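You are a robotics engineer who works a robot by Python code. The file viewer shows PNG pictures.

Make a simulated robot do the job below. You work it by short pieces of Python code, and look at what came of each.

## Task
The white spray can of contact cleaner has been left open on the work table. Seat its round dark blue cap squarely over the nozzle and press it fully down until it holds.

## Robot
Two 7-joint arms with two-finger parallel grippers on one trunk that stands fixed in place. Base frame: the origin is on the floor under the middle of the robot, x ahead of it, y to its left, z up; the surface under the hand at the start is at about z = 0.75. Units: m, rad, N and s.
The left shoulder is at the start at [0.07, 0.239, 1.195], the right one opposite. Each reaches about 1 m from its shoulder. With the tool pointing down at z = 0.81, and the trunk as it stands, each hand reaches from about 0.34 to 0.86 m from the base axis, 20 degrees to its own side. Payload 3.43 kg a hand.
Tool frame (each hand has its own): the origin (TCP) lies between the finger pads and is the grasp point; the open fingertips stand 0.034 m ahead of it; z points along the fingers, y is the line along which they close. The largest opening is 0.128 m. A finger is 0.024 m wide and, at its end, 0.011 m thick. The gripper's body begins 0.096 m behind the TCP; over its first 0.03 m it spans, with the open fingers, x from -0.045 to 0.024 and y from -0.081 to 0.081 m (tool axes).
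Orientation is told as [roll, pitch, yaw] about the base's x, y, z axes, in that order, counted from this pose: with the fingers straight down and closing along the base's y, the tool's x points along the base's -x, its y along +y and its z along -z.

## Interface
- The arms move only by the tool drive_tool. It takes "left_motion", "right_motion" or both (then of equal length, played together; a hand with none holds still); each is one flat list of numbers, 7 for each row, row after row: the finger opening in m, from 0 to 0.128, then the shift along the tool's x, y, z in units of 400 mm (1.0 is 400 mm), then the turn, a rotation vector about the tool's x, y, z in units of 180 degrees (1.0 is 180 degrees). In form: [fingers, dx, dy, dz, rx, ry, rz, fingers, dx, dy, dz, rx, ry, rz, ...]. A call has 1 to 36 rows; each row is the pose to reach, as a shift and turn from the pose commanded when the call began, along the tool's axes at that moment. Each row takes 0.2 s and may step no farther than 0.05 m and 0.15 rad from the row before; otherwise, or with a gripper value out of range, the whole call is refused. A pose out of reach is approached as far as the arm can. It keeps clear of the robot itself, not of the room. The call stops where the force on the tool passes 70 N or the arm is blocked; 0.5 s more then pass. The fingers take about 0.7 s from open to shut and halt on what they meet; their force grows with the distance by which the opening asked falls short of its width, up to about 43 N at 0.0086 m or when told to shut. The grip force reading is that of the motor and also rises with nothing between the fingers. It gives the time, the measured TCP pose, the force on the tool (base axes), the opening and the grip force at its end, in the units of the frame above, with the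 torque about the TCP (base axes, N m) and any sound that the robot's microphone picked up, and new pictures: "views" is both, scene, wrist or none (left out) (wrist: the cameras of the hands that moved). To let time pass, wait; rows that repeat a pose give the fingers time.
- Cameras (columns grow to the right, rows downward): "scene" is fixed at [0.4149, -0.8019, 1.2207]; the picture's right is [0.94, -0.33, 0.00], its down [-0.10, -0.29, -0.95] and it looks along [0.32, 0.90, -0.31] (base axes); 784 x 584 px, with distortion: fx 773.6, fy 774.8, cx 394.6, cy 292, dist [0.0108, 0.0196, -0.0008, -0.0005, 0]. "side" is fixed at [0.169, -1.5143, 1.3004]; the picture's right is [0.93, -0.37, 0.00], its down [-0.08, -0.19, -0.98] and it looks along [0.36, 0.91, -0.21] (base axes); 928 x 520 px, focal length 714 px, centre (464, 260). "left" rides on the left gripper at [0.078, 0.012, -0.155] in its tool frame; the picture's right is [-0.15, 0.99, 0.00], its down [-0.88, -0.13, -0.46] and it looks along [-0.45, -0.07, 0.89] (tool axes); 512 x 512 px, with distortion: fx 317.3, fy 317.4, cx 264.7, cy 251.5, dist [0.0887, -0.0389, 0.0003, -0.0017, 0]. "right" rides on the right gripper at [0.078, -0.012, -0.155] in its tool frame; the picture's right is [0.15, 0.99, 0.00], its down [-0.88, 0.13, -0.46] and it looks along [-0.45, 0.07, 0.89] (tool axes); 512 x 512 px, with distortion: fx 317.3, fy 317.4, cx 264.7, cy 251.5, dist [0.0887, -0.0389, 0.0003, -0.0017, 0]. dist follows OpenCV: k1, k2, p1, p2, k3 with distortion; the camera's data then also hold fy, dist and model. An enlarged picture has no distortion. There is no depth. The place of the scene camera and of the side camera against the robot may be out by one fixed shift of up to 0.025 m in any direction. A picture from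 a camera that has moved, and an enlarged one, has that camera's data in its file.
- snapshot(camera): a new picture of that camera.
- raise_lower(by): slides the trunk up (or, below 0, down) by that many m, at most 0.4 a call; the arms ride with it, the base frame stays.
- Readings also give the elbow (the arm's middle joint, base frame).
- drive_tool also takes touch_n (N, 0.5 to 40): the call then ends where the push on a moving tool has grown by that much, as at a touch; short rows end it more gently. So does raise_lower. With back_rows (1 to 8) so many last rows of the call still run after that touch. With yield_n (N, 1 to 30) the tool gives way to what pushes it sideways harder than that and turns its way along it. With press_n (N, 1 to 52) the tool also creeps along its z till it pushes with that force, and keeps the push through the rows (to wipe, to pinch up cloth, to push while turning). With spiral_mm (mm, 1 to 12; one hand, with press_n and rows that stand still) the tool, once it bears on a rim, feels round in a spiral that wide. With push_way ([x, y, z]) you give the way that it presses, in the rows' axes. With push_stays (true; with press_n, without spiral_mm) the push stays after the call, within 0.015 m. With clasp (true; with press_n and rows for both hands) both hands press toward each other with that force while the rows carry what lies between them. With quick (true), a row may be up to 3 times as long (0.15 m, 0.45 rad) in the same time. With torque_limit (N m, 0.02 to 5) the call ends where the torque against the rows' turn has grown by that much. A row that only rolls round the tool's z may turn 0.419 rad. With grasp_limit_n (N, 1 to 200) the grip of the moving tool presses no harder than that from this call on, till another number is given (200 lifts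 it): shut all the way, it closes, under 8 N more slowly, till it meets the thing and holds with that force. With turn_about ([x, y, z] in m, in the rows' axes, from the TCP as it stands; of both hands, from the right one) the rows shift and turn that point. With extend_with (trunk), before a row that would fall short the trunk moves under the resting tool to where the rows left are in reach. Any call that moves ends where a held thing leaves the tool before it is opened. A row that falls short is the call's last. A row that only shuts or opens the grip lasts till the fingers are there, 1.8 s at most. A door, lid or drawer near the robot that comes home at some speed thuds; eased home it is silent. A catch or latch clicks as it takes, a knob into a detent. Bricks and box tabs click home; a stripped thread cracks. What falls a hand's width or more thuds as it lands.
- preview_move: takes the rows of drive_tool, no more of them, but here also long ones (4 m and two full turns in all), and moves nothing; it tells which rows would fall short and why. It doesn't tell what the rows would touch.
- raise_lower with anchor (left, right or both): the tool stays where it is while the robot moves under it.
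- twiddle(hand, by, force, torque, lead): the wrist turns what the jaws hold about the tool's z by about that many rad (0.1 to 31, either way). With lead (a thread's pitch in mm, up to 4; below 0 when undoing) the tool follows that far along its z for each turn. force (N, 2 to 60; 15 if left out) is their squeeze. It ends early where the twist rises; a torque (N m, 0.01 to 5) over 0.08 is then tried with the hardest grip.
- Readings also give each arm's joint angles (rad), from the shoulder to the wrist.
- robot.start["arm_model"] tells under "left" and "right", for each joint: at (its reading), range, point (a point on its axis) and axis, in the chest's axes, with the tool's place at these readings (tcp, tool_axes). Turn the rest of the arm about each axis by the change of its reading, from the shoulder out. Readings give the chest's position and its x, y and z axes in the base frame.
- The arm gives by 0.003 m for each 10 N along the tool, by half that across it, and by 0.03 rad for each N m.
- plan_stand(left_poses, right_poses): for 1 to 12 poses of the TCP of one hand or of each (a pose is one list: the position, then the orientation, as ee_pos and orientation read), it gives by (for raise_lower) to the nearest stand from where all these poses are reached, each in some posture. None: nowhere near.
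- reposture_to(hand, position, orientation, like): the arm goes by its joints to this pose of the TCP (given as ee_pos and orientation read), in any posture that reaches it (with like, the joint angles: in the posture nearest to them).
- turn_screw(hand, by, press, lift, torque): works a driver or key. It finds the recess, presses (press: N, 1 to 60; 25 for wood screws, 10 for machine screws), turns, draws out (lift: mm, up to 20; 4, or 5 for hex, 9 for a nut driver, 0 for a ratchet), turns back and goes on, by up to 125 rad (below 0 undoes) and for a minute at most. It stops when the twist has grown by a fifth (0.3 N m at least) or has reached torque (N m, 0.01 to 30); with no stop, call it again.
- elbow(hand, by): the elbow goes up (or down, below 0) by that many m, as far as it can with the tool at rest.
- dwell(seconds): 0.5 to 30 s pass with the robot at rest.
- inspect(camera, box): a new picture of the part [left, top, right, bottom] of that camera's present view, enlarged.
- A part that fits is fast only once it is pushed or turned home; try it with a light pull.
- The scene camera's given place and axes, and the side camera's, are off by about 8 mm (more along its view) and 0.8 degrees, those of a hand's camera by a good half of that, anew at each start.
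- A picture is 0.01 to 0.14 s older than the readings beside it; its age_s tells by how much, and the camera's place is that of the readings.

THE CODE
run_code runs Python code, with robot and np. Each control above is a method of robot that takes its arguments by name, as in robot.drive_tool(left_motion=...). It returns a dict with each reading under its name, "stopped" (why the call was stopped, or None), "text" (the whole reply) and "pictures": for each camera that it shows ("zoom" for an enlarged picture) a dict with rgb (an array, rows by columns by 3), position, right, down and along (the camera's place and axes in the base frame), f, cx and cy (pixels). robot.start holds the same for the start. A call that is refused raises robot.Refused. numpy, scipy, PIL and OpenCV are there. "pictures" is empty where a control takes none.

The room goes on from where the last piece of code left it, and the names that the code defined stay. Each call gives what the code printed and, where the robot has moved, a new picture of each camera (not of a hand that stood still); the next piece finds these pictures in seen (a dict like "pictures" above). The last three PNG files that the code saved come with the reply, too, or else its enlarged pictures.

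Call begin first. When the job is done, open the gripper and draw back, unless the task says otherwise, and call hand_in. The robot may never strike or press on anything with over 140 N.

Request:
begin()

```text
The code runs in /workdir/runs/start0.
clock: 0.0
left_ee_pos: [0.5863, 0.1468, 1.1475]
left_orientation: [0.002, 0.002, 0.0]
left_wrist_force: [-0.4, 0.2, 0.2]
left_torque: [-0.02, 0.04, -0.02]
left_grip_width: 0.1281
left_finger_force: 0.1
left_joint angles: [1.728, 0.539, -1.272, 1.719, 1.766, -1.92, 1.234]
left_elbow: [0.4503, 0.4354, 1.2648]
right_ee_pos: [0.5941, -0.4109, 1.1112]
right_orientation: [0.0, 0.001, -0.001]
right_wrist_force: [-0.1, -0.8, 0.1]
right_torque: [0.02, 0.02, -0.02]
right_grip_width: 0.1282
right_finger_force: 0.1
right_joint angles: [1.58, 0.983, -1.154, 1.66, -1.527, 1.991, -2.452]
right_elbow: [0.3319, -0.5778, 1.2115]
trunk travel left (down, up): [-0.675, 0.265]
chest position: [0.0058, -0.0017, 1.1944]
chest axes: [[1.0, 0.0, -0.0043], [0.0, 1.0, 0.0009], [0.0043, -0.0009, 1.0]]
at 0 s; pictures: scene, right, left, side
```

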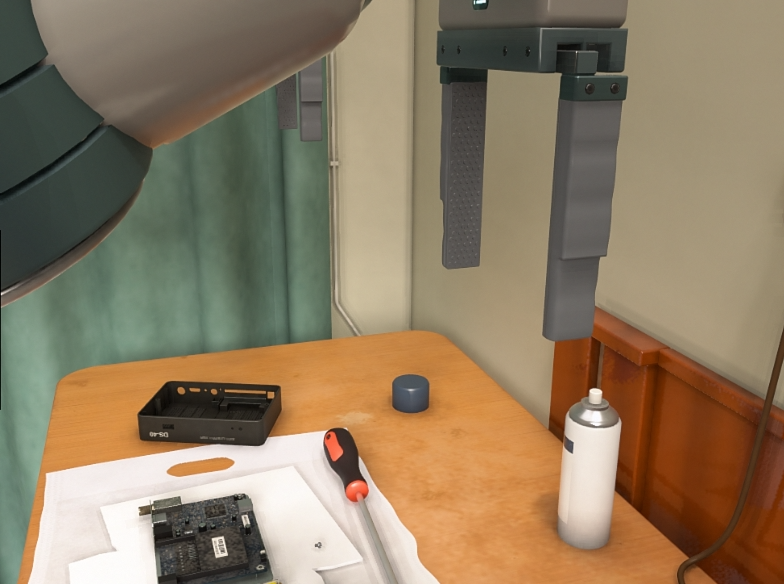

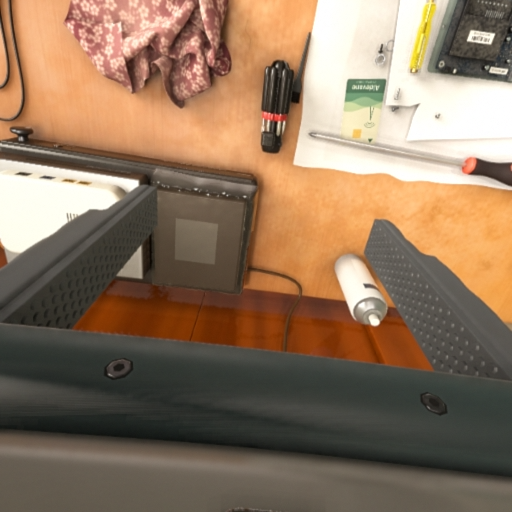

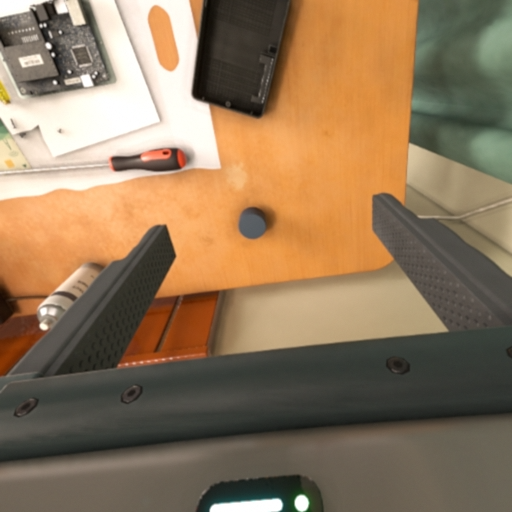

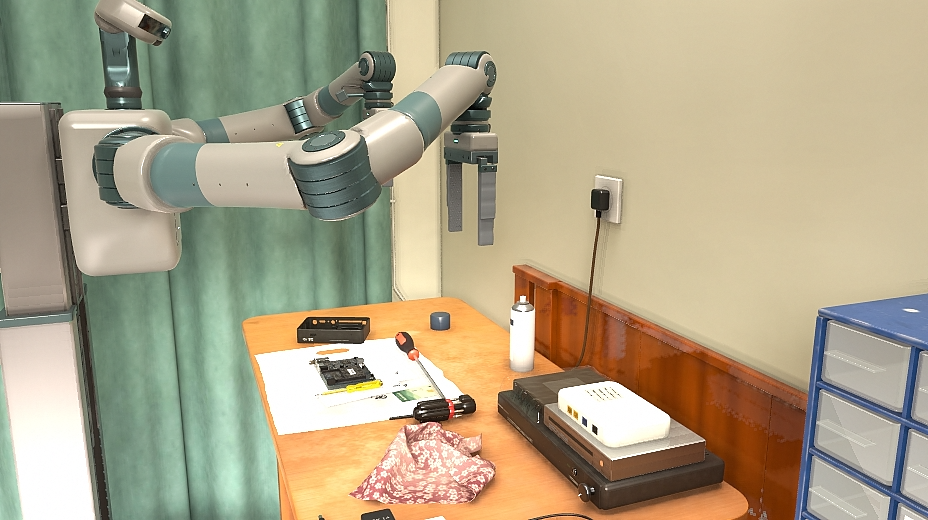

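```python
import numpy as np, cv2
from PIL import Image
S=robot.start
print(S.keys())
for k,v in S['pictures'].items():
    print(k,{a:(b if a!='rgb' else b.shape) for a,b in v.items()})
z1=robot.inspect('scene',[520,370,660,560])
z2=robot.inspect('scene',[370,350,450,430])
z3=robot.inspect('left',[210,180,296,266])
print(z1['text']); print(z1['pictures']['zoom'].keys())
print(S['arm_model'])
```

```text
dict_keys(['stopped', 'text', 'clock', 'left_ee_pos', 'left_orientation', 'left_wrist_force', 'left_torque', 'left_grip_width', 'left_finger_force', 'left_joint angles', 'left_elbow', 'right_ee_pos', 'right_orientation', 'right_wrist_force', 'right_torque', 'right_grip_width', 'right_finger_force', 'right_joint angles', 'right_elbow', 'trunk travel left (down, up)', 'chest position', 'chest axes', 'pictures', 'arm_model'])
scene {'position': array([ 0.4149, -0.8019,  1.2207]), 'right': array([ 0.9426, -0.334 ,  0.    ]), 'down': array([-0.1038, -0.2929, -0.9505]), 'along': array([ 0.3174,  0.8959, -0.3107]), 'f': 773.6, 'cx': 394.6, 'cy': 292.0, 'fy': 774.8, 'dist': array([ 0.0108,  0.0196, -0.0008, -0.0005,  0.    ]), 'model': 'radial', 'age_s': 0.043, 'rgb': (584, 784, 3)}
right {'position': array([ 0.5169, -0.4207,  1.2659]), 'right': array([-0.145 ,  0.9894,  0.0014]), 'down': array([0.8817, 0.1285, 0.4541]), 'along': array([ 0.4491,  0.0671, -0.8909]), 'f': 317.3, 'cx': 264.7, 'cy': 251.5, 'fy': 317.4, 'dist': array([ 0.0887, -0.0389,  0.0003, -0.0017,  0.    ]), 'model': 'radial', 'age_s': 0.028, 'rgb': (512, 512, 3)}
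left {'position': array([0.5096, 0.1571, 1.3012]), 'right': array([1.454e-01, 9.894e-01, 2.000e-04]), 'down': array([ 0.8811, -0.1297,  0.4548]), 'along': array([ 0.4499, -0.0659, -0.8907]), 'f': 317.3, 'cx': 264.7, 'cy': 251.5, 'fy': 317.4, 'dist': array([ 0.0887, -0.0389,  0.0003, -0.0017,  0.    ]), 'model': 'radial', 'age_s': 0.051, 'rgb': (512, 512, 3)}
side {'position': array([ 0.169 , -1.5143,  1.3004]), 'right': array([ 0.9306, -0.366 ,  0.    ]), 'down': array([-0.0765, -0.1946, -0.9779]), 'along': array([ 0.3579,  0.91  , -0.2091]), 'f': 714.3, 'cx': 464.0, 'cy': 260.0, 'age_s': 0.042, 'rgb': (520, 928, 3)}
Traceback (most recent call last):
  File "code1", line 7, in <module>
    z1=robot.inspect('scene',[520,370,660,560])
TypeError: Robot.__getattr__.<locals>.call() takes 0 positional arguments but 2 were given
at 0 s; pictures: none, as the robot has not moved
```

```python
z1=robot.inspect(camera='scene',box=[520,370,660,560])
z2=robot.inspect(camera='scene',box=[370,350,450,430])
z3=robot.inspect(camera='left',box=[210,180,296,266])
print(z1['text']); print({a:(b if a!='rgb' else b.shape) for a,b in z1['pictures']['zoom'].items()})
print(S['arm_model'])
```

```text
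3.09 times; it has an f, cx and cy of its own
{'position': array([ 0.4149, -0.8019,  1.2207]), 'right': array([ 0.9426, -0.334 ,  0.    ]), 'down': array([-0.1038, -0.2929, -0.9505]), 'along': array([ 0.3174,  0.8959, -0.3107]), 'f': 2387.8, 'cx': -210.6, 'cy': -240.4, 'age_s': 0.043, 'rgb': (585, 784, 3)}
{'left': {'at': [1.72718, 0.54, -1.27252, 1.7188, 1.76697, -1.92004, 1.23377], 'range': [[-1.15192, 2.96706], [-0.40143, 2.56563], [-2.56563, 2.56563], [0.03491, 2.51327], [-2.86234, 2.86234], [-2.00713, 2.00713], [-3.00197, 3.00197]], 'point': [[0.0649, 0.1644, 0.0005], [0.0649, 0.2405, 0.0004], [0.1737, 0.3066, 0.018], [0.4419, 0.4341, 0.0711], [0.5045, 0.3512, 0.1144], [0.5752, 0.1484, 0.1934], [0.5756, 0.1483, 0.1384]], 'axis': [[0.0, -1.0, 0.0009], [-0.16, 0.0009, 0.9871], [-0.8467, -0.5142, -0.1367], [0.302, -0.2529, -0.9192], [-0.3085, 0.8864, -0.3452], [-0.9436, -0.3311, -0.0069], [-0.0076, 0.0008, 1.0]], 'slides': [False, False, False, False, False, False, False], 'tcp': [0.5769, 0.1482, -0.0425], 'tool_axes': [[-1.0, -0.0003, -0.0076], [-0.0003, 1.0, -0.0008], [0.0076, -0.0008, -1.0]]}, 'right': {'at': [1.58022, 0.98262, -1.15366, 1.66068, -1.52681, 1.9909, -2.45289], 'range': [[-1.15192, 2.96706], [-0.40143, 2.56563], [-2.56563, 2.56563], [0.03491, 2.51327], [-2.86234, 2.86234], [-2.00713, 2.00713], [-3.00197, 3.00197]], 'point': [[0.0649, -0.1622, 0.0008], [0.0649, -0.2384, 0.0009], [0.1362, -0.3453, 0.0019], [0.3272, -0.5782, 0.018], [0.4231, -0.5413, 0.0639], [0.5838, -0.4085, 0.1583], [0.5842, -0.4085, 0.1033]], 'axis': [[0.0, -1.0, 0.0009], [0.0136, -0.0009, -0.9999], [0.5548, -0.832, 0.0083], [-0.3495, -0.2239, 0.9098], [0.7022, 0.5802, 0.4126], [-0.6351, 0.7724, -0.0054], [0.0074, -0.0009, -1.0]], 'slides': [False, False, False, False, False, False, False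], 'tcp': [0.5855, -0.4087, -0.0777], 'tool_axes': [[-1.0, 0.0006, -0.0074], [0.0007, 1.0, -0.0009], [0.0074, -0.0009, -1.0]]}}
at 0 s; pictures: 002_zoom.png, 003_zoom.png, 004_zoom.png
```

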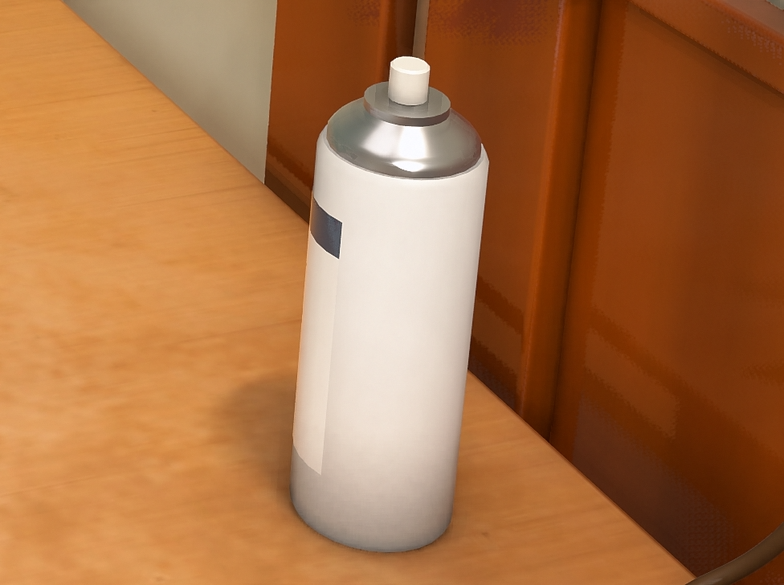

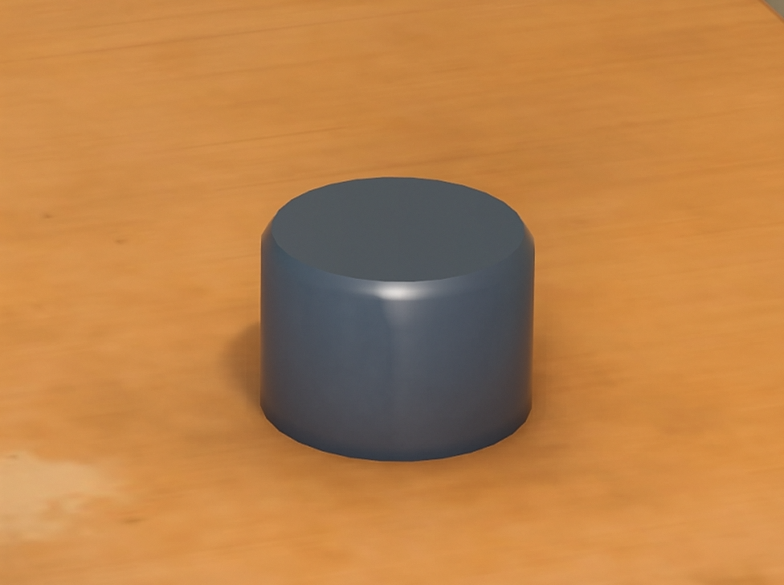

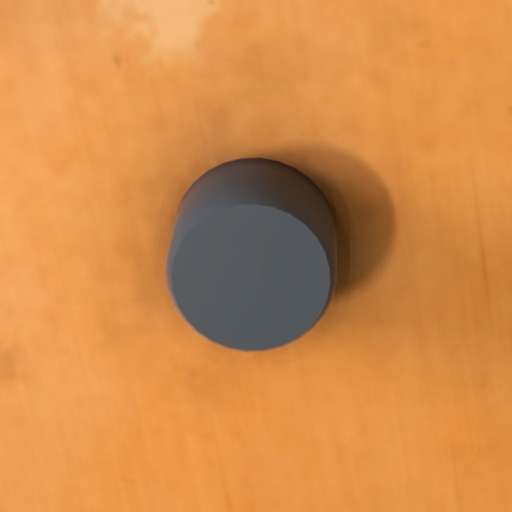

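```python
from scipy.spatial.transform import Rotation as Rot
def ray(p,u,v):
    f=p['f']; fy=p.get('fy',f)
    if 'dist' in p and p['dist'] is not None:
        K=np.array([[f,0,p['cx']],[0,fy,p['cy']],[0,0,1.]])
        x,y=cv2.undistortPoints(np.array([[[u,v]]],float),K,np.array(p['dist'],float))[0,0]
    else:
        x=(u-p['cx'])/f; y=(v-p['cy'])/fy
    d=np.array(p['along'])+x*np.array(p['right'])+y*np.array(p['down'])
    return np.array(p['position'],float),d/np.linalg.norm(d)
def proj(p,X):
    X=np.atleast_2d(X)-np.array(p['position'])
    c=np.stack([X@p['right'],X@p['down'],X@p['along']],1)
    f=p['f']; fy=p.get('fy',f)
    K=np.array([[f,0,p['cx']],[0,fy,p['cy']],[0,0,1.]])
    d=np.array(p['dist'],float) if p.get('dist') is not None else np.zeros(5)
    return cv2.projectPoints(c,np.zeros(3),np.zeros(3),K,d)[0][:,0]
def tri(rays):
    A=np.zeros((3,3));b=np.zeros(3)
    for o,d in rays:
        M=np.eye(3)-np.outer(d,d);A+=M;b+=M@o
    X=np.linalg.solve(A,b)
    return X,[np.linalg.norm(np.cross(X-o,d)) for o,d in rays]
def onz(r,z):
    o,d=r; return o+d*(z-o[2])/d[2]
P=S['pictures']
zc=z1['pictures']['zoom'];zp=z2['pictures']['zoom'];zl=z3['pictures']['zoom']
print('cap top',tri([ray(zp,398,229),ray(zl,250,277),ray(P['side'],440,314)]))
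print('cap top',tri([ray(zp,398,229),ray(zl,250,277)]))
print('nozzle top',tri([ray(zc,410,65),ray(P['left'],44.5,326),ray(P['right'],375,322),ray(P['side'],523,297)]))
print('nozzle top',tri([ray(P['left'],44.5,326),ray(P['right'],375,322)]))
print('can base',onz(ray(zc,370,508),0.75), 'cap base',onz(ray(zp,397,405),0.75))
z4=robot.inspect(camera='right',box=[320,245,406,331])
z5=robot.inspect(camera='left',box=[25,250,111,336])
z6=robot.inspect(camera='side',box=[410,280,570,380])
```

```text
cap top (array([0.73874314, 0.09857736, 0.7854757 ]), [np.float64(0.017858278181306707), np.float64(0.01931900807871335), np.float64(0.011517106169386641)])
cap top (array([0.7415873 , 0.09954598, 0.77247784]), [np.float64(0.01666790588965009), np.float64(0.01666790588964986)])
nozzle top (array([ 0.80008423, -0.22988413,  0.9061576 ]), [np.float64(0.017823685502111563), np.float64(0.011298734223683713), np.float64(0.014667390045942101), np.float64(0.011792863867583478)])
nozzle top (array([ 0.78665676, -0.22256942,  0.90583363]), [np.float64(5.6699865153869024e-05), np.float64(5.669986515408249e-05)])
can base [ 0.81247517 -0.24282183  0.75      ] cap base [0.75163661 0.08335945 0.75      ]
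at 0 s; pictures: 005_zoom.png, 006_zoom.png, 007_zoom.png
```

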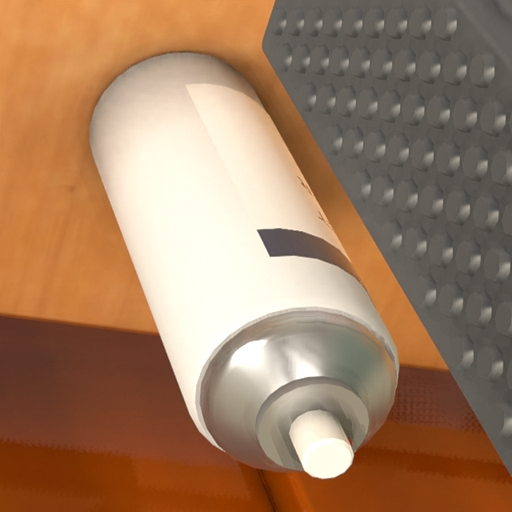

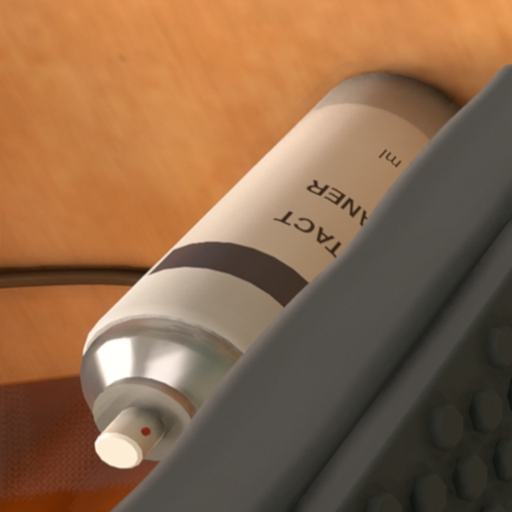

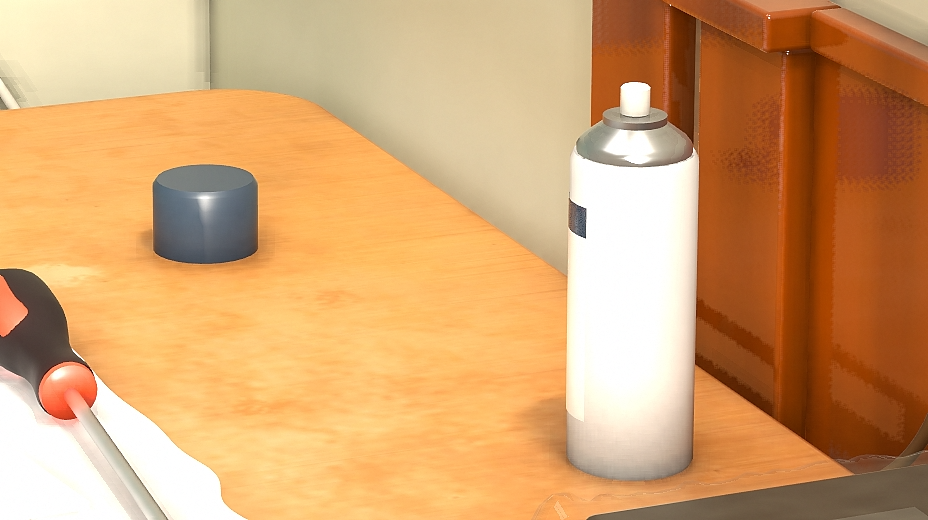

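```python
print('cap top from left cam', onz(ray(zl,250,277),0.788))
for h in ('left','right'):
  for yaw in (0,0.5,-0.5,1.57,-1.57):
    poses=[[0.725,0.112,0.785,0,0,yaw],[0.787,-0.223,0.90,0,0,yaw],[0.787,-0.223,0.97,0,0,yaw]]
    for nm,pp in (('cap',poses[:1]),('can',poses[1:]),('all',poses)):
        try:
            r=robot.plan_stand(**{h+'_poses':pp})
            print(h,yaw,nm,r['text'])
        except Exception as e: print(h,yaw,nm,'ERR',e)
```

```text
cap top from left cam [0.71753859 0.10441258 0.788     ]
left 0 cap by: -0.1
left 0 can by: None
left 0 all by: None
left 0.5 cap by: -0.1
left 0.5 can by: None
left 0.5 all by: None
left -0.5 cap by: -0.1
left -0.5 can by: None
left -0.5 all by: None
left 1.57 cap by: -0.1
left 1.57 can by: None
left 1.57 all by: None
left -1.57 cap by: -0.1
left -1.57 can by: None
left -1.57 all by: None
right 0 cap by: None
right 0 can by: 0.0
right 0 all by: None
right 0.5 cap by: None
right 0.5 can by: 0.0
right 0.5 all by: None
right -0.5 cap by: None
right -0.5 can by: 0.0
right -0.5 all by: None
right 1.57 cap by: None
right 1.57 can by: 0.0
right 1.57 all by: None
right -1.57 cap by: None
right -1.57 can by: 0.0
right -1.57 all by: None
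at 0 s; pictures: scene, side
```

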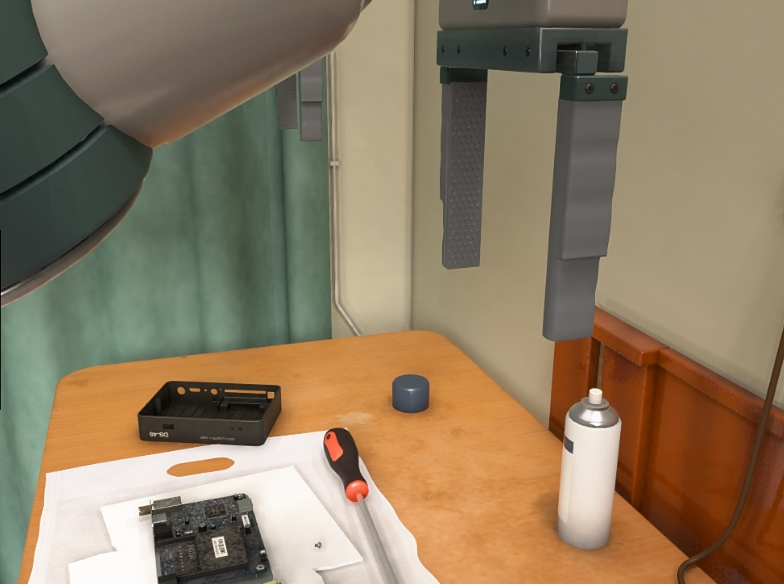

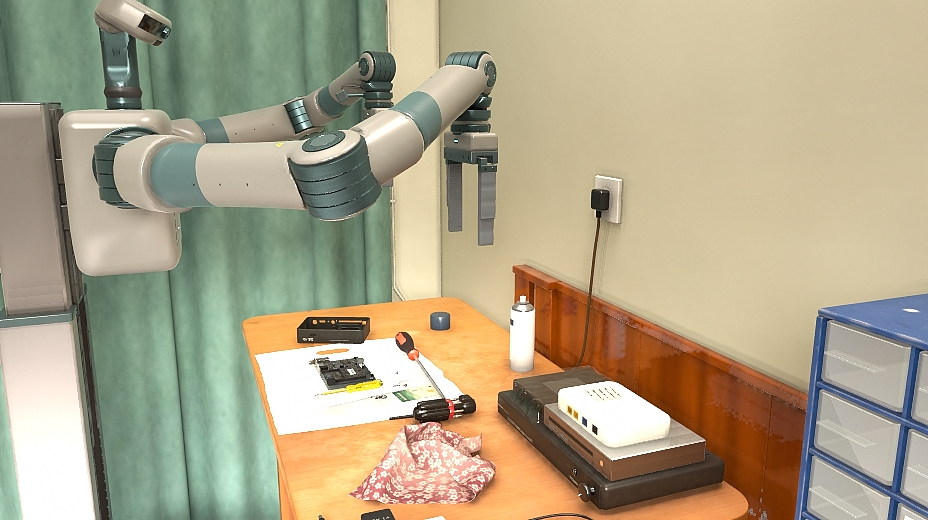

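```python
def topmap(p,z=0.75,xr=(0.45,0.95),yr=(-0.45,0.3),res=0.001):
    xs=np.arange(xr[1],xr[0],-res); ys=np.arange(yr[1],yr[0],-res)
    X,Y=np.meshgrid(xs,ys,indexing='ij')
    uv=proj(p,np.stack([X.ravel(),Y.ravel(),np.full(X.size,z)],1)).reshape(X.shape+(2,)).astype(np.float32)
    im=cv2.remap(np.ascontiguousarray(p['rgb']),uv[...,0],uv[...,1],cv2.INTER_LINEAR)
    for x in np.arange(0.4,1.0,0.05):
        r=int(round((xr[1]-x)/res)); cv2.line(im,(0,r),(im.shape[1],r),(0,255,255),1); cv2.putText(im,'%.2f'%x,(2,r-2),0,0.4,(0,0,255),1)
    for y in np.arange(-0.5,0.4,0.05):
        c=int(round((yr[1]-y)/res)); cv2.line(im,(c,0),(c,im.shape[0]),(0,255,255),1); cv2.putText(im,'%.2f'%y,(c+2,12),0,0.4,(0,0,255),1)
    return im
Image.fromarray(np.vstack([topmap(P['left']),topmap(P['right'])])).save('map.png')
for pos in ([0.70,-0.05],[0.70,-0.08],[0.69,-0.03],[0.68,-0.06],[0.70,0.0]):
    print(pos,[robot.plan_stand(**{h+'_poses':[[pos[0],pos[1],0.79,0,0,0],[pos[0],pos[1],0.90,0,0,0]]})['text'] for h in ('left','right')])
```

```text
[0.7, -0.05] ['by: -0.1', 'by: -0.1']
[0.7, -0.08] ['by: -0.1', 'by: -0.1']
[0.69, -0.03] ['by: -0.1', 'by: -0.1']
[0.68, -0.06] ['by: -0.1', 'by: -0.1']
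[0.7, 0.0] ['by: -0.1', 'by: -0.1']
at 0 s; pictures: scene, side, map.png
```

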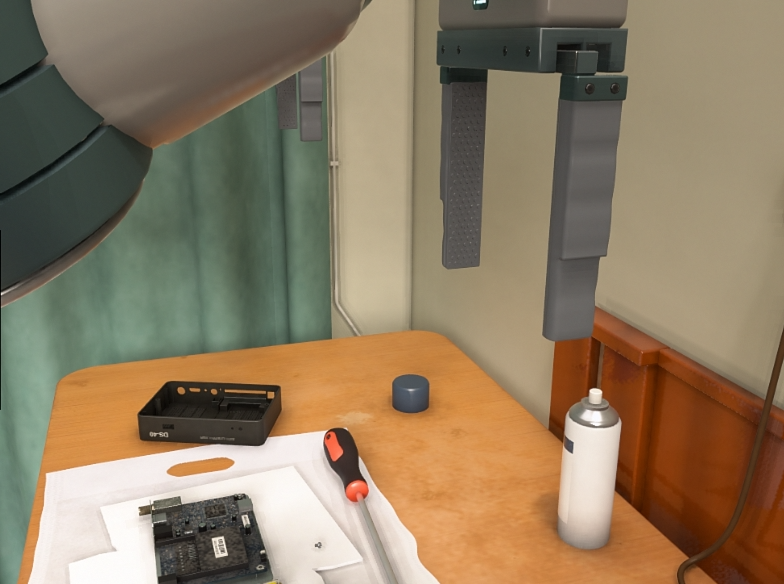

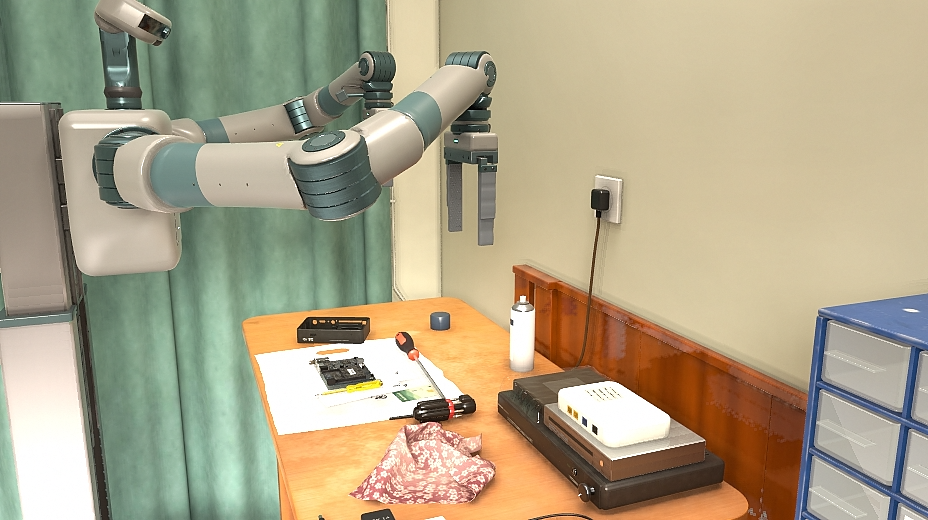

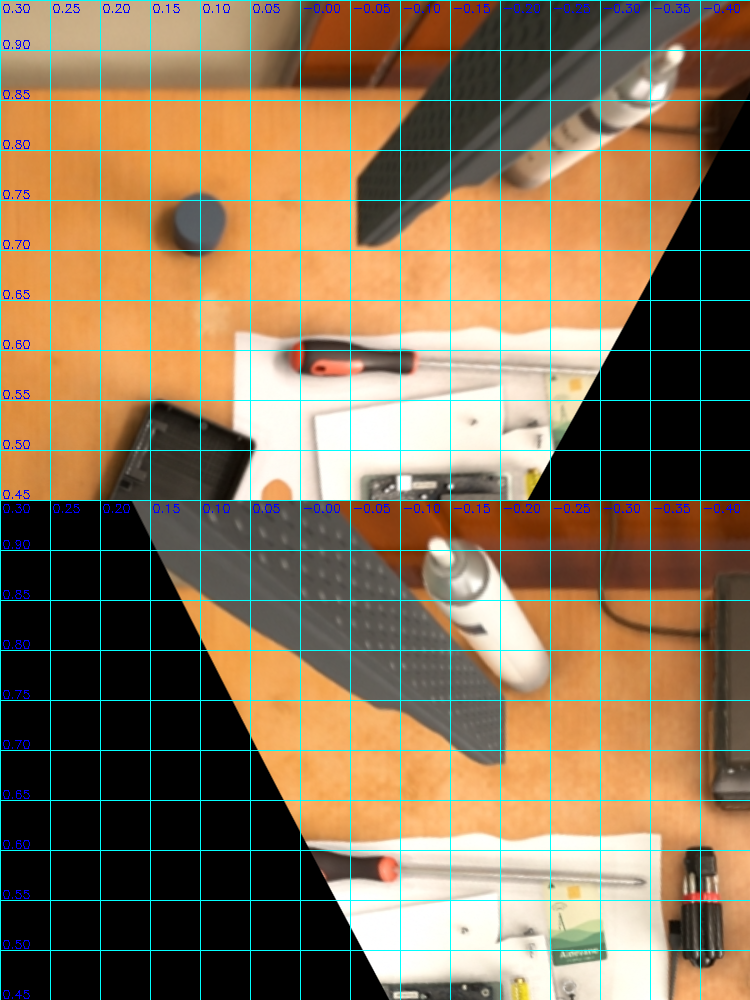

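```python
R0=np.diag([-1.,1,-1])
def Rm(o): return Rot.from_euler('xyz',o).as_matrix()@R0
st=dict(S)
def upd(r):
    for k,v in r.items():
        if k!='pictures': st[k]=v
    return r
def pose(h): return np.array(st[h+'_ee_pos'],float),Rm(st[h+'_orientation'])
grip={'left':0.128,'right':0.128}
def rows_to(h,pos=None,ori=None,g=None,step=0.03,astep=0.1,hold=1,n=None,R=None):
    p,Rc=pose(h)
    pos=p if pos is None else np.array(pos,float)
    Rt=R if R is not None else (Rc if ori is None else Rm(ori))
    g=grip[h] if g is None else g
    d=Rc.T@(pos-p); rv=Rot.from_matrix(Rc.T@Rt).as_rotvec()
    if n is None: n=max(1,int(np.ceil(max(np.linalg.norm(d)/step,np.linalg.norm(rv)/astep))))
    rows=[]
    for i in list(range(1,n+1))+[n]*hold:
        s=i/n
        rows+= [g]+list(d*s/0.4)+list(rv*s/np.pi)
    return [float(x) for x in rows]
def brief(r,h):
    print(h,'pos',np.round(r[h+'_ee_pos'],4),'ori',np.round(r[h+'_orientation'],3),'F',r[h+'_wrist_force'],'T',r[h+'_torque'],'w',r[h+'_grip_width'],'gf',r[h+'_finger_force'],'stopped',r['stopped'])
def move(h,pos=None,ori=None,g=None,step=0.03,astep=0.1,hold=1,n=None,R=None,**kw):
    rows=rows_to(h,pos,ori,g,step,astep,hold,n,R)
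    if g is not None: grip[h]=g
    r=upd(robot.drive_tool(**{h+'_motion':rows},**kw)); brief(r,h)
    extra=[l for l in r['text'].split('\n') if not l.startswith(('left_','right_','clock','chest','trunk'))]
    if extra: print('   ',extra)
    return r
def prev(h,pos=None,ori=None,**k):
    print(robot.preview_move(**{h+'_motion':rows_to(h,pos,ori,**k)})['text'])
r=upd(robot.raise_lower(by=-0.1)); print(r['text'])
prev('left',[0.69,0.105,0.90],[0,0,0])
```

```text
clock: 2.0
left_ee_pos: [0.5861, 0.1474, 1.0482]
left_orientation: [0.002, 0.002, 0.0]
left_wrist_force: [0.0, 0.0, -0.1]
left_torque: [-0.01, 0.0, 0.0]
left_grip_width: 0.1281
left_finger_force: 0.1
left_joint angles: [1.73, 0.539, -1.274, 1.717, 1.768, -1.92, 1.234]
left_elbow: [0.4483, 0.4329, 1.1626]
right_ee_pos: [0.5948, -0.4101, 1.0108]
right_orientation: [0.002, 0.001, -0.001]
right_wrist_force: [1.2, -0.9, 0.5]
right_torque: [0.02, 0.02, 0.02]
right_grip_width: 0.1282
right_finger_force: 0.0
right_joint angles: [1.588, 0.983, -1.161, 1.656, -1.522, 1.99, -2.454]
right_elbow: [0.3347, -0.5774, 1.1127]
trunk travel left (down, up): [-0.575, 0.365]
chest position: [0.0055, -0.0007, 1.0929]
chest axes: [[1.0, 0.0, -0.0041], [0.0, 1.0, 0.0009], [0.0041, -0.0009, 1.0]]
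every row is in reach
at 2 s; pictures: scene, right, left, side
```

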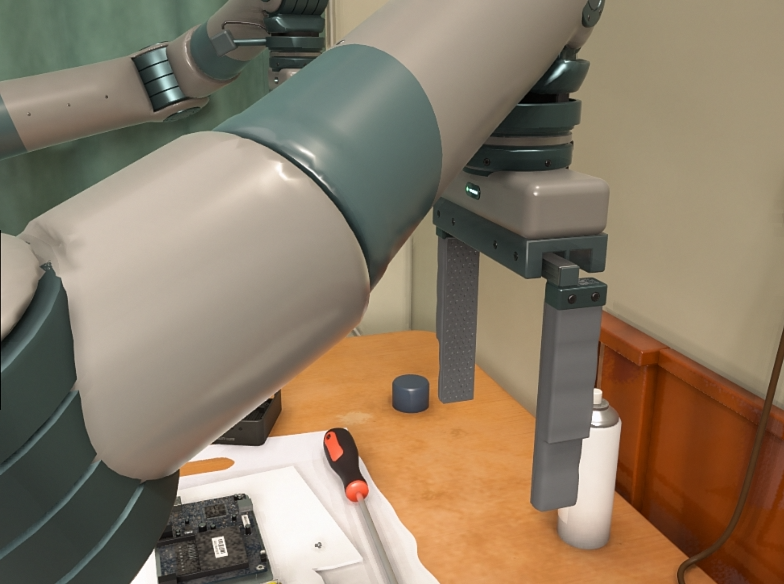

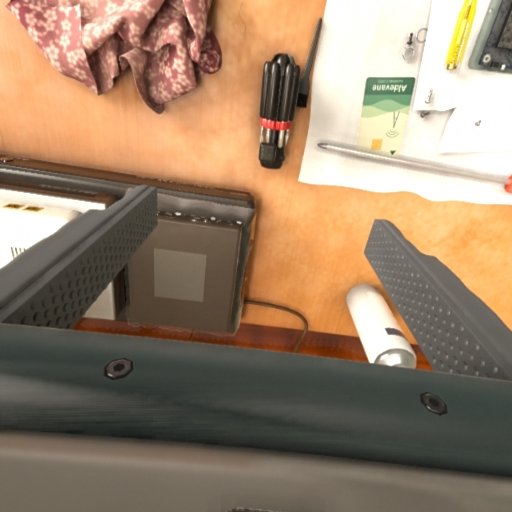

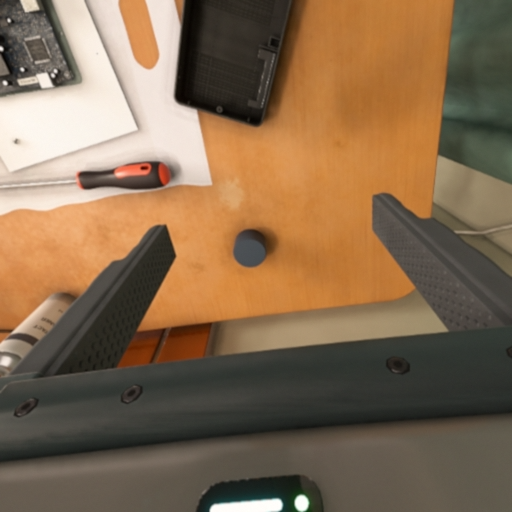

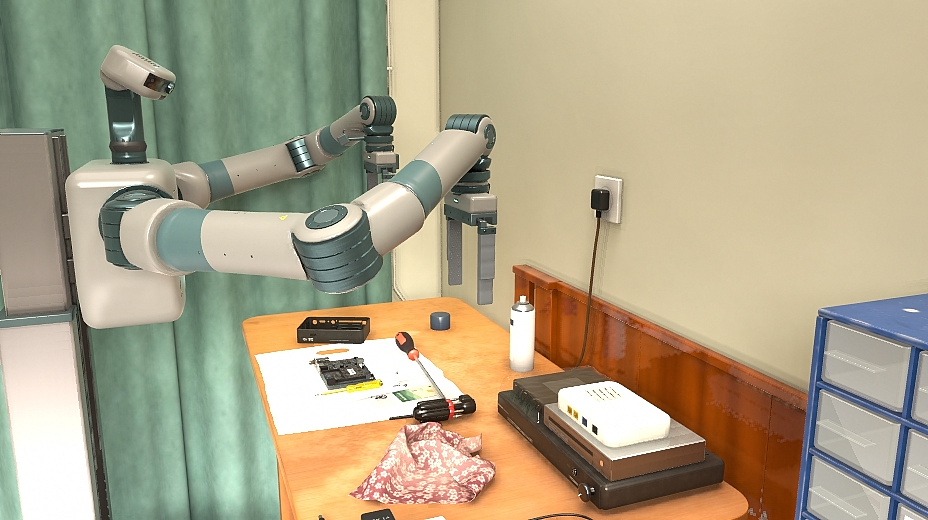

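```python
def zoomat(cam,X,half=45):
    p=robot.snapshot(camera=cam)['pictures'][cam]
    u,v=proj(p,X)[0]
    H,W=p['rgb'].shape[:2]
    u=int(np.clip(u,half,W-half));v=int(np.clip(v,half,H-half))
    return robot.inspect(camera=cam,box=[u-half,v-half,u+half,v+half])['pictures']['zoom']
capv=[zl]
capv.append(zoomat('left',[0.7175,0.104,0.775]))
move('left',[0.63,0.105,0.92],[0,0,0],hold=2)
capv.append(zoomat('left',[0.7175,0.104,0.775],50))
move('left',[0.715,0.105,0.88],[0,0,0],hold=2)
capv.append(zoomat('left',[0.7175,0.104,0.775],60))
```

```text
left pos [0.6274 0.1043 0.9212] ori [0.002 0.002 0.   ] F [-0.3, 0.6, -0.2] T [-0.01, 0.03, -0.02] w 0.1281 gf 0.1 stopped None
    ["left joints allow a turn about the tool's z of: [4.189, -1.745]"]
left pos [0.7152 0.1051 0.8806] ori [ 0.    -0.004 -0.002] F [0.0, 0.2, -0.2] T [-0.04, -0.01, 0.01] w 0.1281 gf 0.1 stopped None
    ["left joints allow a turn about the tool's z of: [3.84, -2.094]"]
at 6 s; pictures: scene, left, side, 054_zoom.png, 057_zoom.png, 060_zoom.png
```

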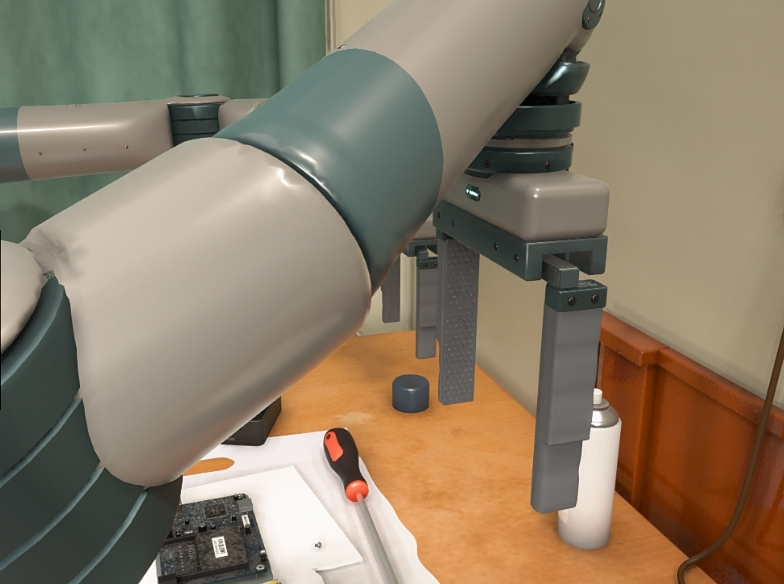

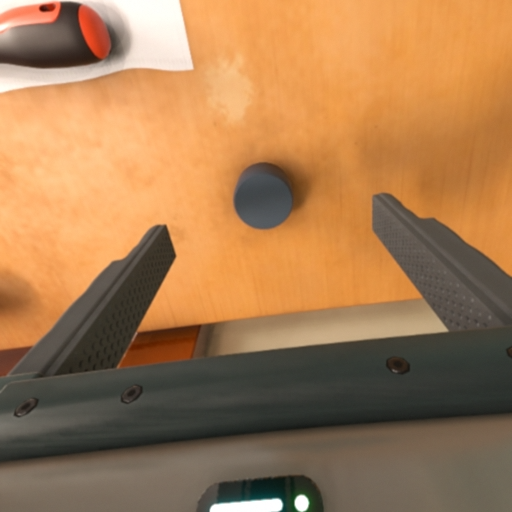

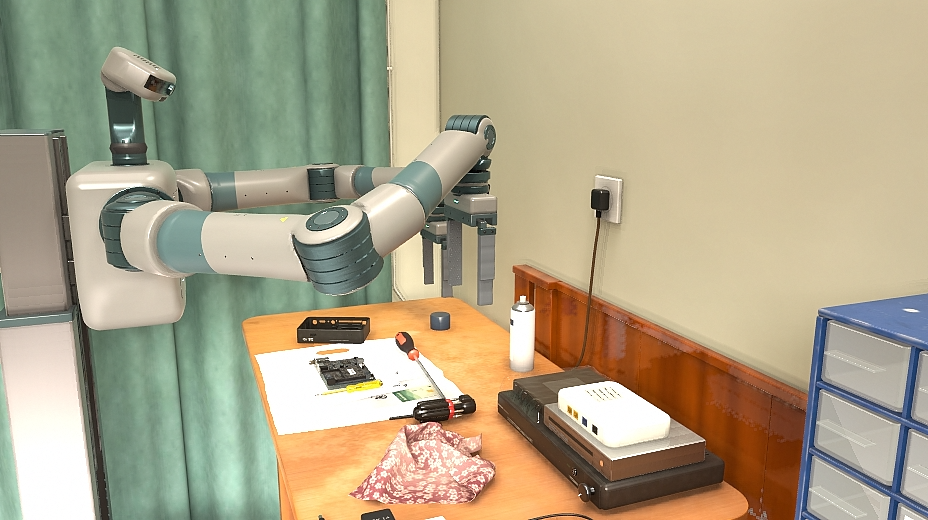

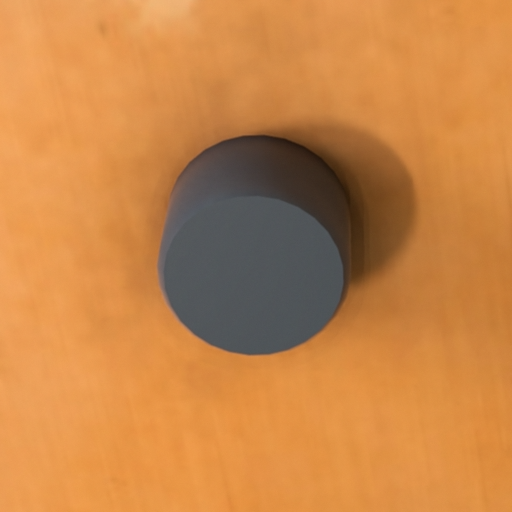

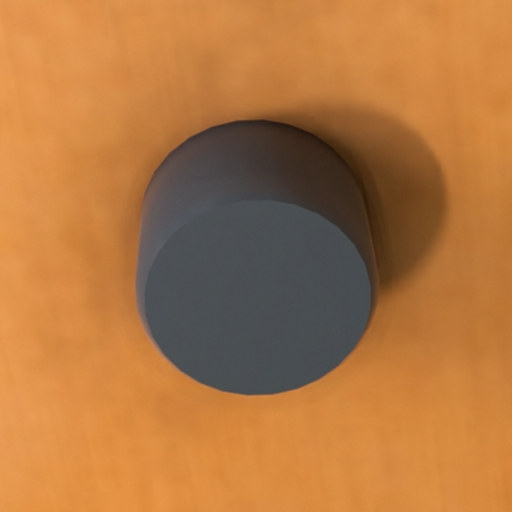

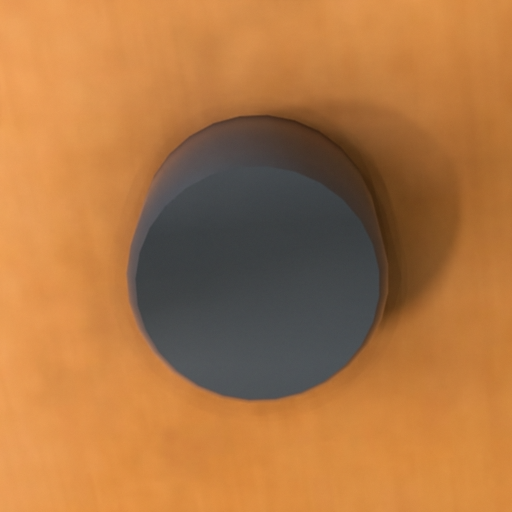

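```python
cs=[(250.5,277),(253,275),(258,297),(258,283)]
X,e=tri([ray(p,*c) for p,c in zip(capv,cs)]); print(X,np.round(e,4))
for p,c,w in zip(capv,cs,(170,193,241,260)):
    d=(X-p['position'])@p['along']; print(onz(ray(p,*c),X[2]), w*d/p['f'])
# bottom near edge
for p,c in zip(capv,[(255,158),(260,135),(256,120),(258,115)]):
    print(onz(ray(p,*c),0.75))
```

```text
[0.71739317 0.10396949 0.78907162] [0.0007 0.0019 0.0015 0.0007]
[0.71712562 0.10466696 0.78907162] 0.049632552371904975
[0.71527518 0.10372722 0.78907162] 0.04966052411141063
[0.71909996 0.10373197 0.78907162] 0.04890404334723975
[0.71810896 0.10382988 0.78907162] 0.048963955860298926
[0.69452674 0.10841461 0.75      ]
[0.69317563 0.10777465 0.75      ]
[0.69744135 0.10745284 0.75      ]
[0.69522333 0.10712848 0.75      ]
at 6 s; pictures: none, as the robot has not moved
```

```python
move('left',[0.7175,0.104,0.84],[0,0,0],g=0.085,hold=2,step=0.02)
r=move('left',[0.7175,0.104,0.794],[0,0,0],hold=2,step=0.01,touch_n=6)
z=zoomat('side',[0.735,0.09,0.79],50)
```

```text
left pos [0.7187 0.104  0.8393] ori [ 0.    -0.004 -0.002] F [1.2, -0.2, -0.1] T [-0.01, 0.0, -0.01] w 0.0853 gf 0.1 stopped None
    ["left joints allow a turn about the tool's z of: [3.84, -2.094]"]
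left pos [0.7185 0.1039 0.7955] ori [-0.006  0.004  0.008] F [0.2, -0.3, 0.7] T [-0.01, 0.01, -0.01] w 0.0853 gf 0.0 stopped None
    ["left joints allow a turn about the tool's z of: [3.84, -2.094]"]
at 9 s; pictures: scene, left, side, 065_zoom.png
```

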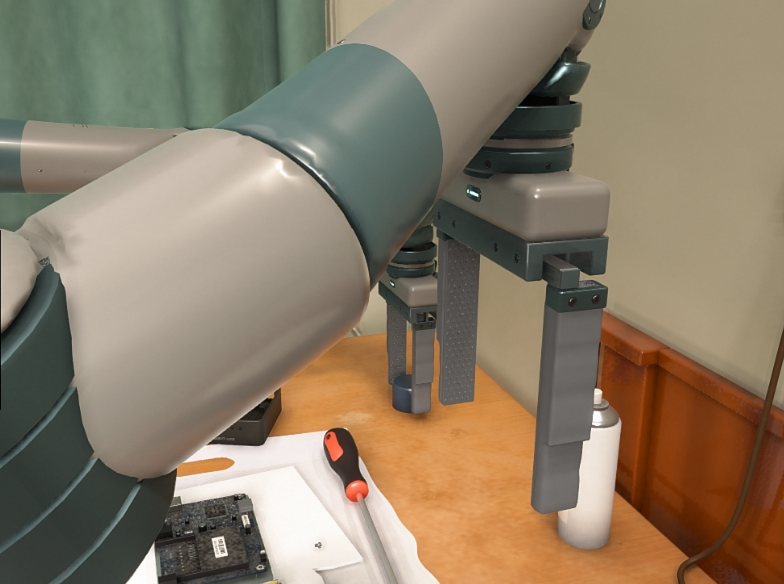

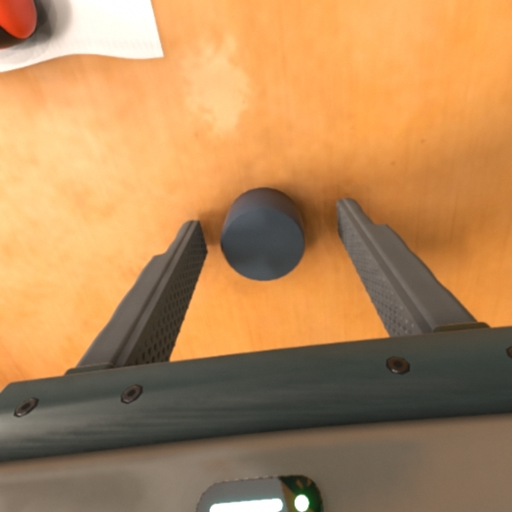

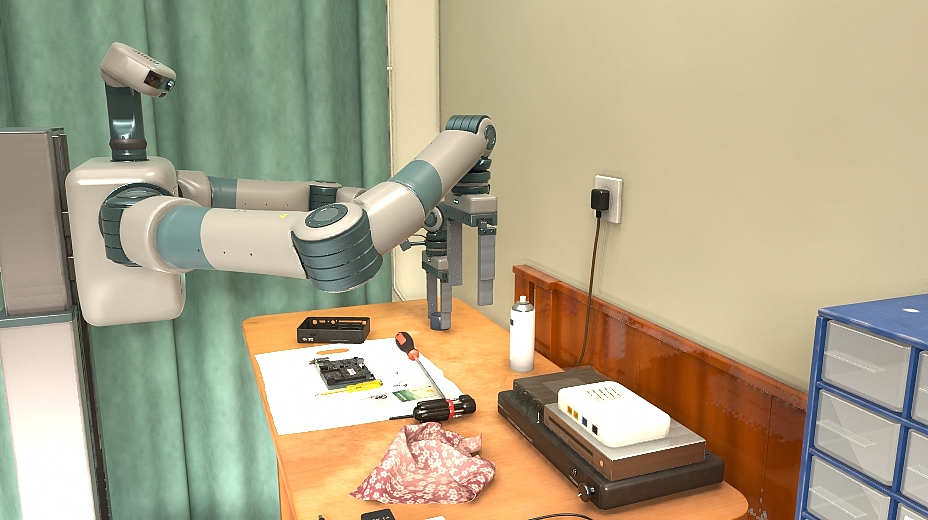

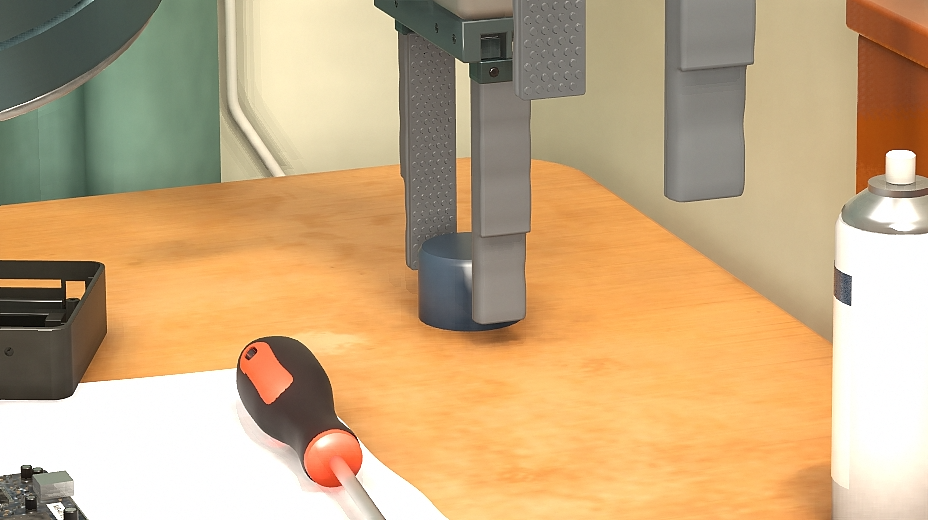

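```python
def toolpts(h,pts):
    p,R=pose(h); return p+np.atleast_2d(pts)@R.T
def overlay(z,pts,col=(255,0,0),im=None,r=2):
    im=np.ascontiguousarray(z['rgb']).copy() if im is None else im
    for u,v in proj(z,pts):
        if abs(u)<5000 and abs(v)<5000: cv2.circle(im,(int(round(u*16)),int(round(v*16))),r*16,col,-1,cv2.LINE_AA,4)
    return im
def circ(c,r,n=60,R=np.eye(3)):
    a=np.linspace(0,2*np.pi,n,endpoint=False); return np.array(c)+np.stack([r*np.cos(a),r*np.sin(a),0*a],1)@R.T
z=robot.inspect(camera='left',box=[170,140,370,340])['pictures']['zoom']
w=st['left_grip_width']/2
tips=toolpts('left',[[sx*0.012,sy*(w+t),0.034] for sx in(-1,1) for sy in(-1,1) for t in (0,0.011)])
im=overlay(z,tips); im=overlay(z,circ([0.7175,0.104,0.789],0.023),(0,255,0),im,1)
Image.fromarray(im).resize((1024,1024)).save('o.png')
```

```text
at 9 s; pictures: o.png
```

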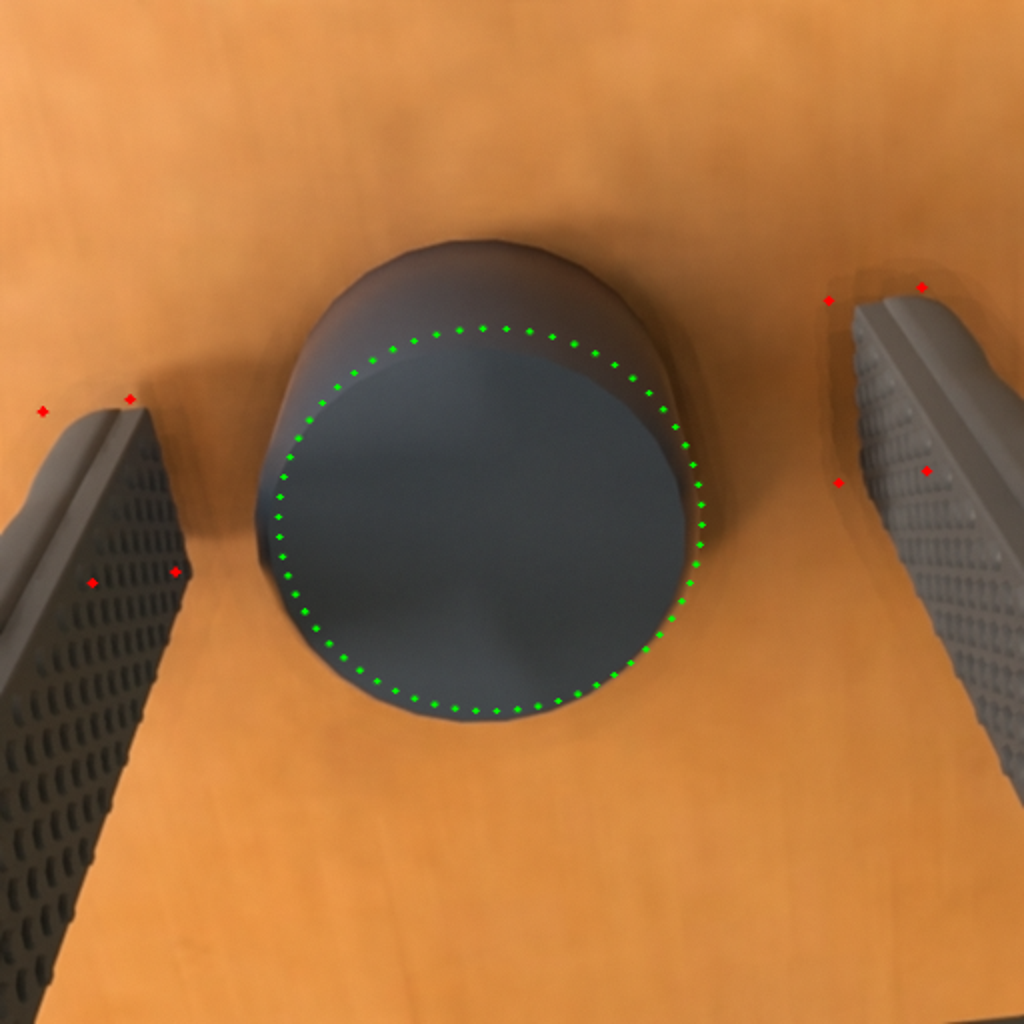

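```python
move('left',[0.7180,0.1003,0.794],[0,0,0],hold=2)
r=move('left',g=0.0,hold=1,grasp_limit_n=12)
pg=pose('left')[0].copy(); og=list(st['left_orientation'])
r=move('left',pg+[0,0,0.04],og,step=0.015,hold=2)
prev('left',[0.69,-0.02,0.835],[0,0,0])
```

```text
left pos [0.7175 0.1008 0.7928] ori [ 0.006  0.001 -0.002] F [1.1, 0.3, 0.6] T [0.02, 0.0, 0.02] w 0.0853 gf 0.1 stopped None
    ["left joints allow a turn about the tool's z of: [3.84, -2.094]"]
left pos [0.7174 0.1008 0.793 ] ori [ 0.004 -0.003 -0.003] F [-0.8, 0.2, 0.7] T [-0.01, 0.01, 0.01] w 0.0509 gf 7.1 stopped None
    ["left joints allow a turn about the tool's z of: [3.84, -2.094]"]
left pos [0.7175 0.101  0.832 ] ori [ 0.004 -0.005 -0.003] F [0.5, -0.4, 0.5] T [-0.02, 0.01, -0.02] w 0.0509 gf 7.6 stopped None
    ["left joints allow a turn about the tool's z of: [3.84, -2.094]"]
every row is in reach
at 15 s; pictures: scene, left, side
```

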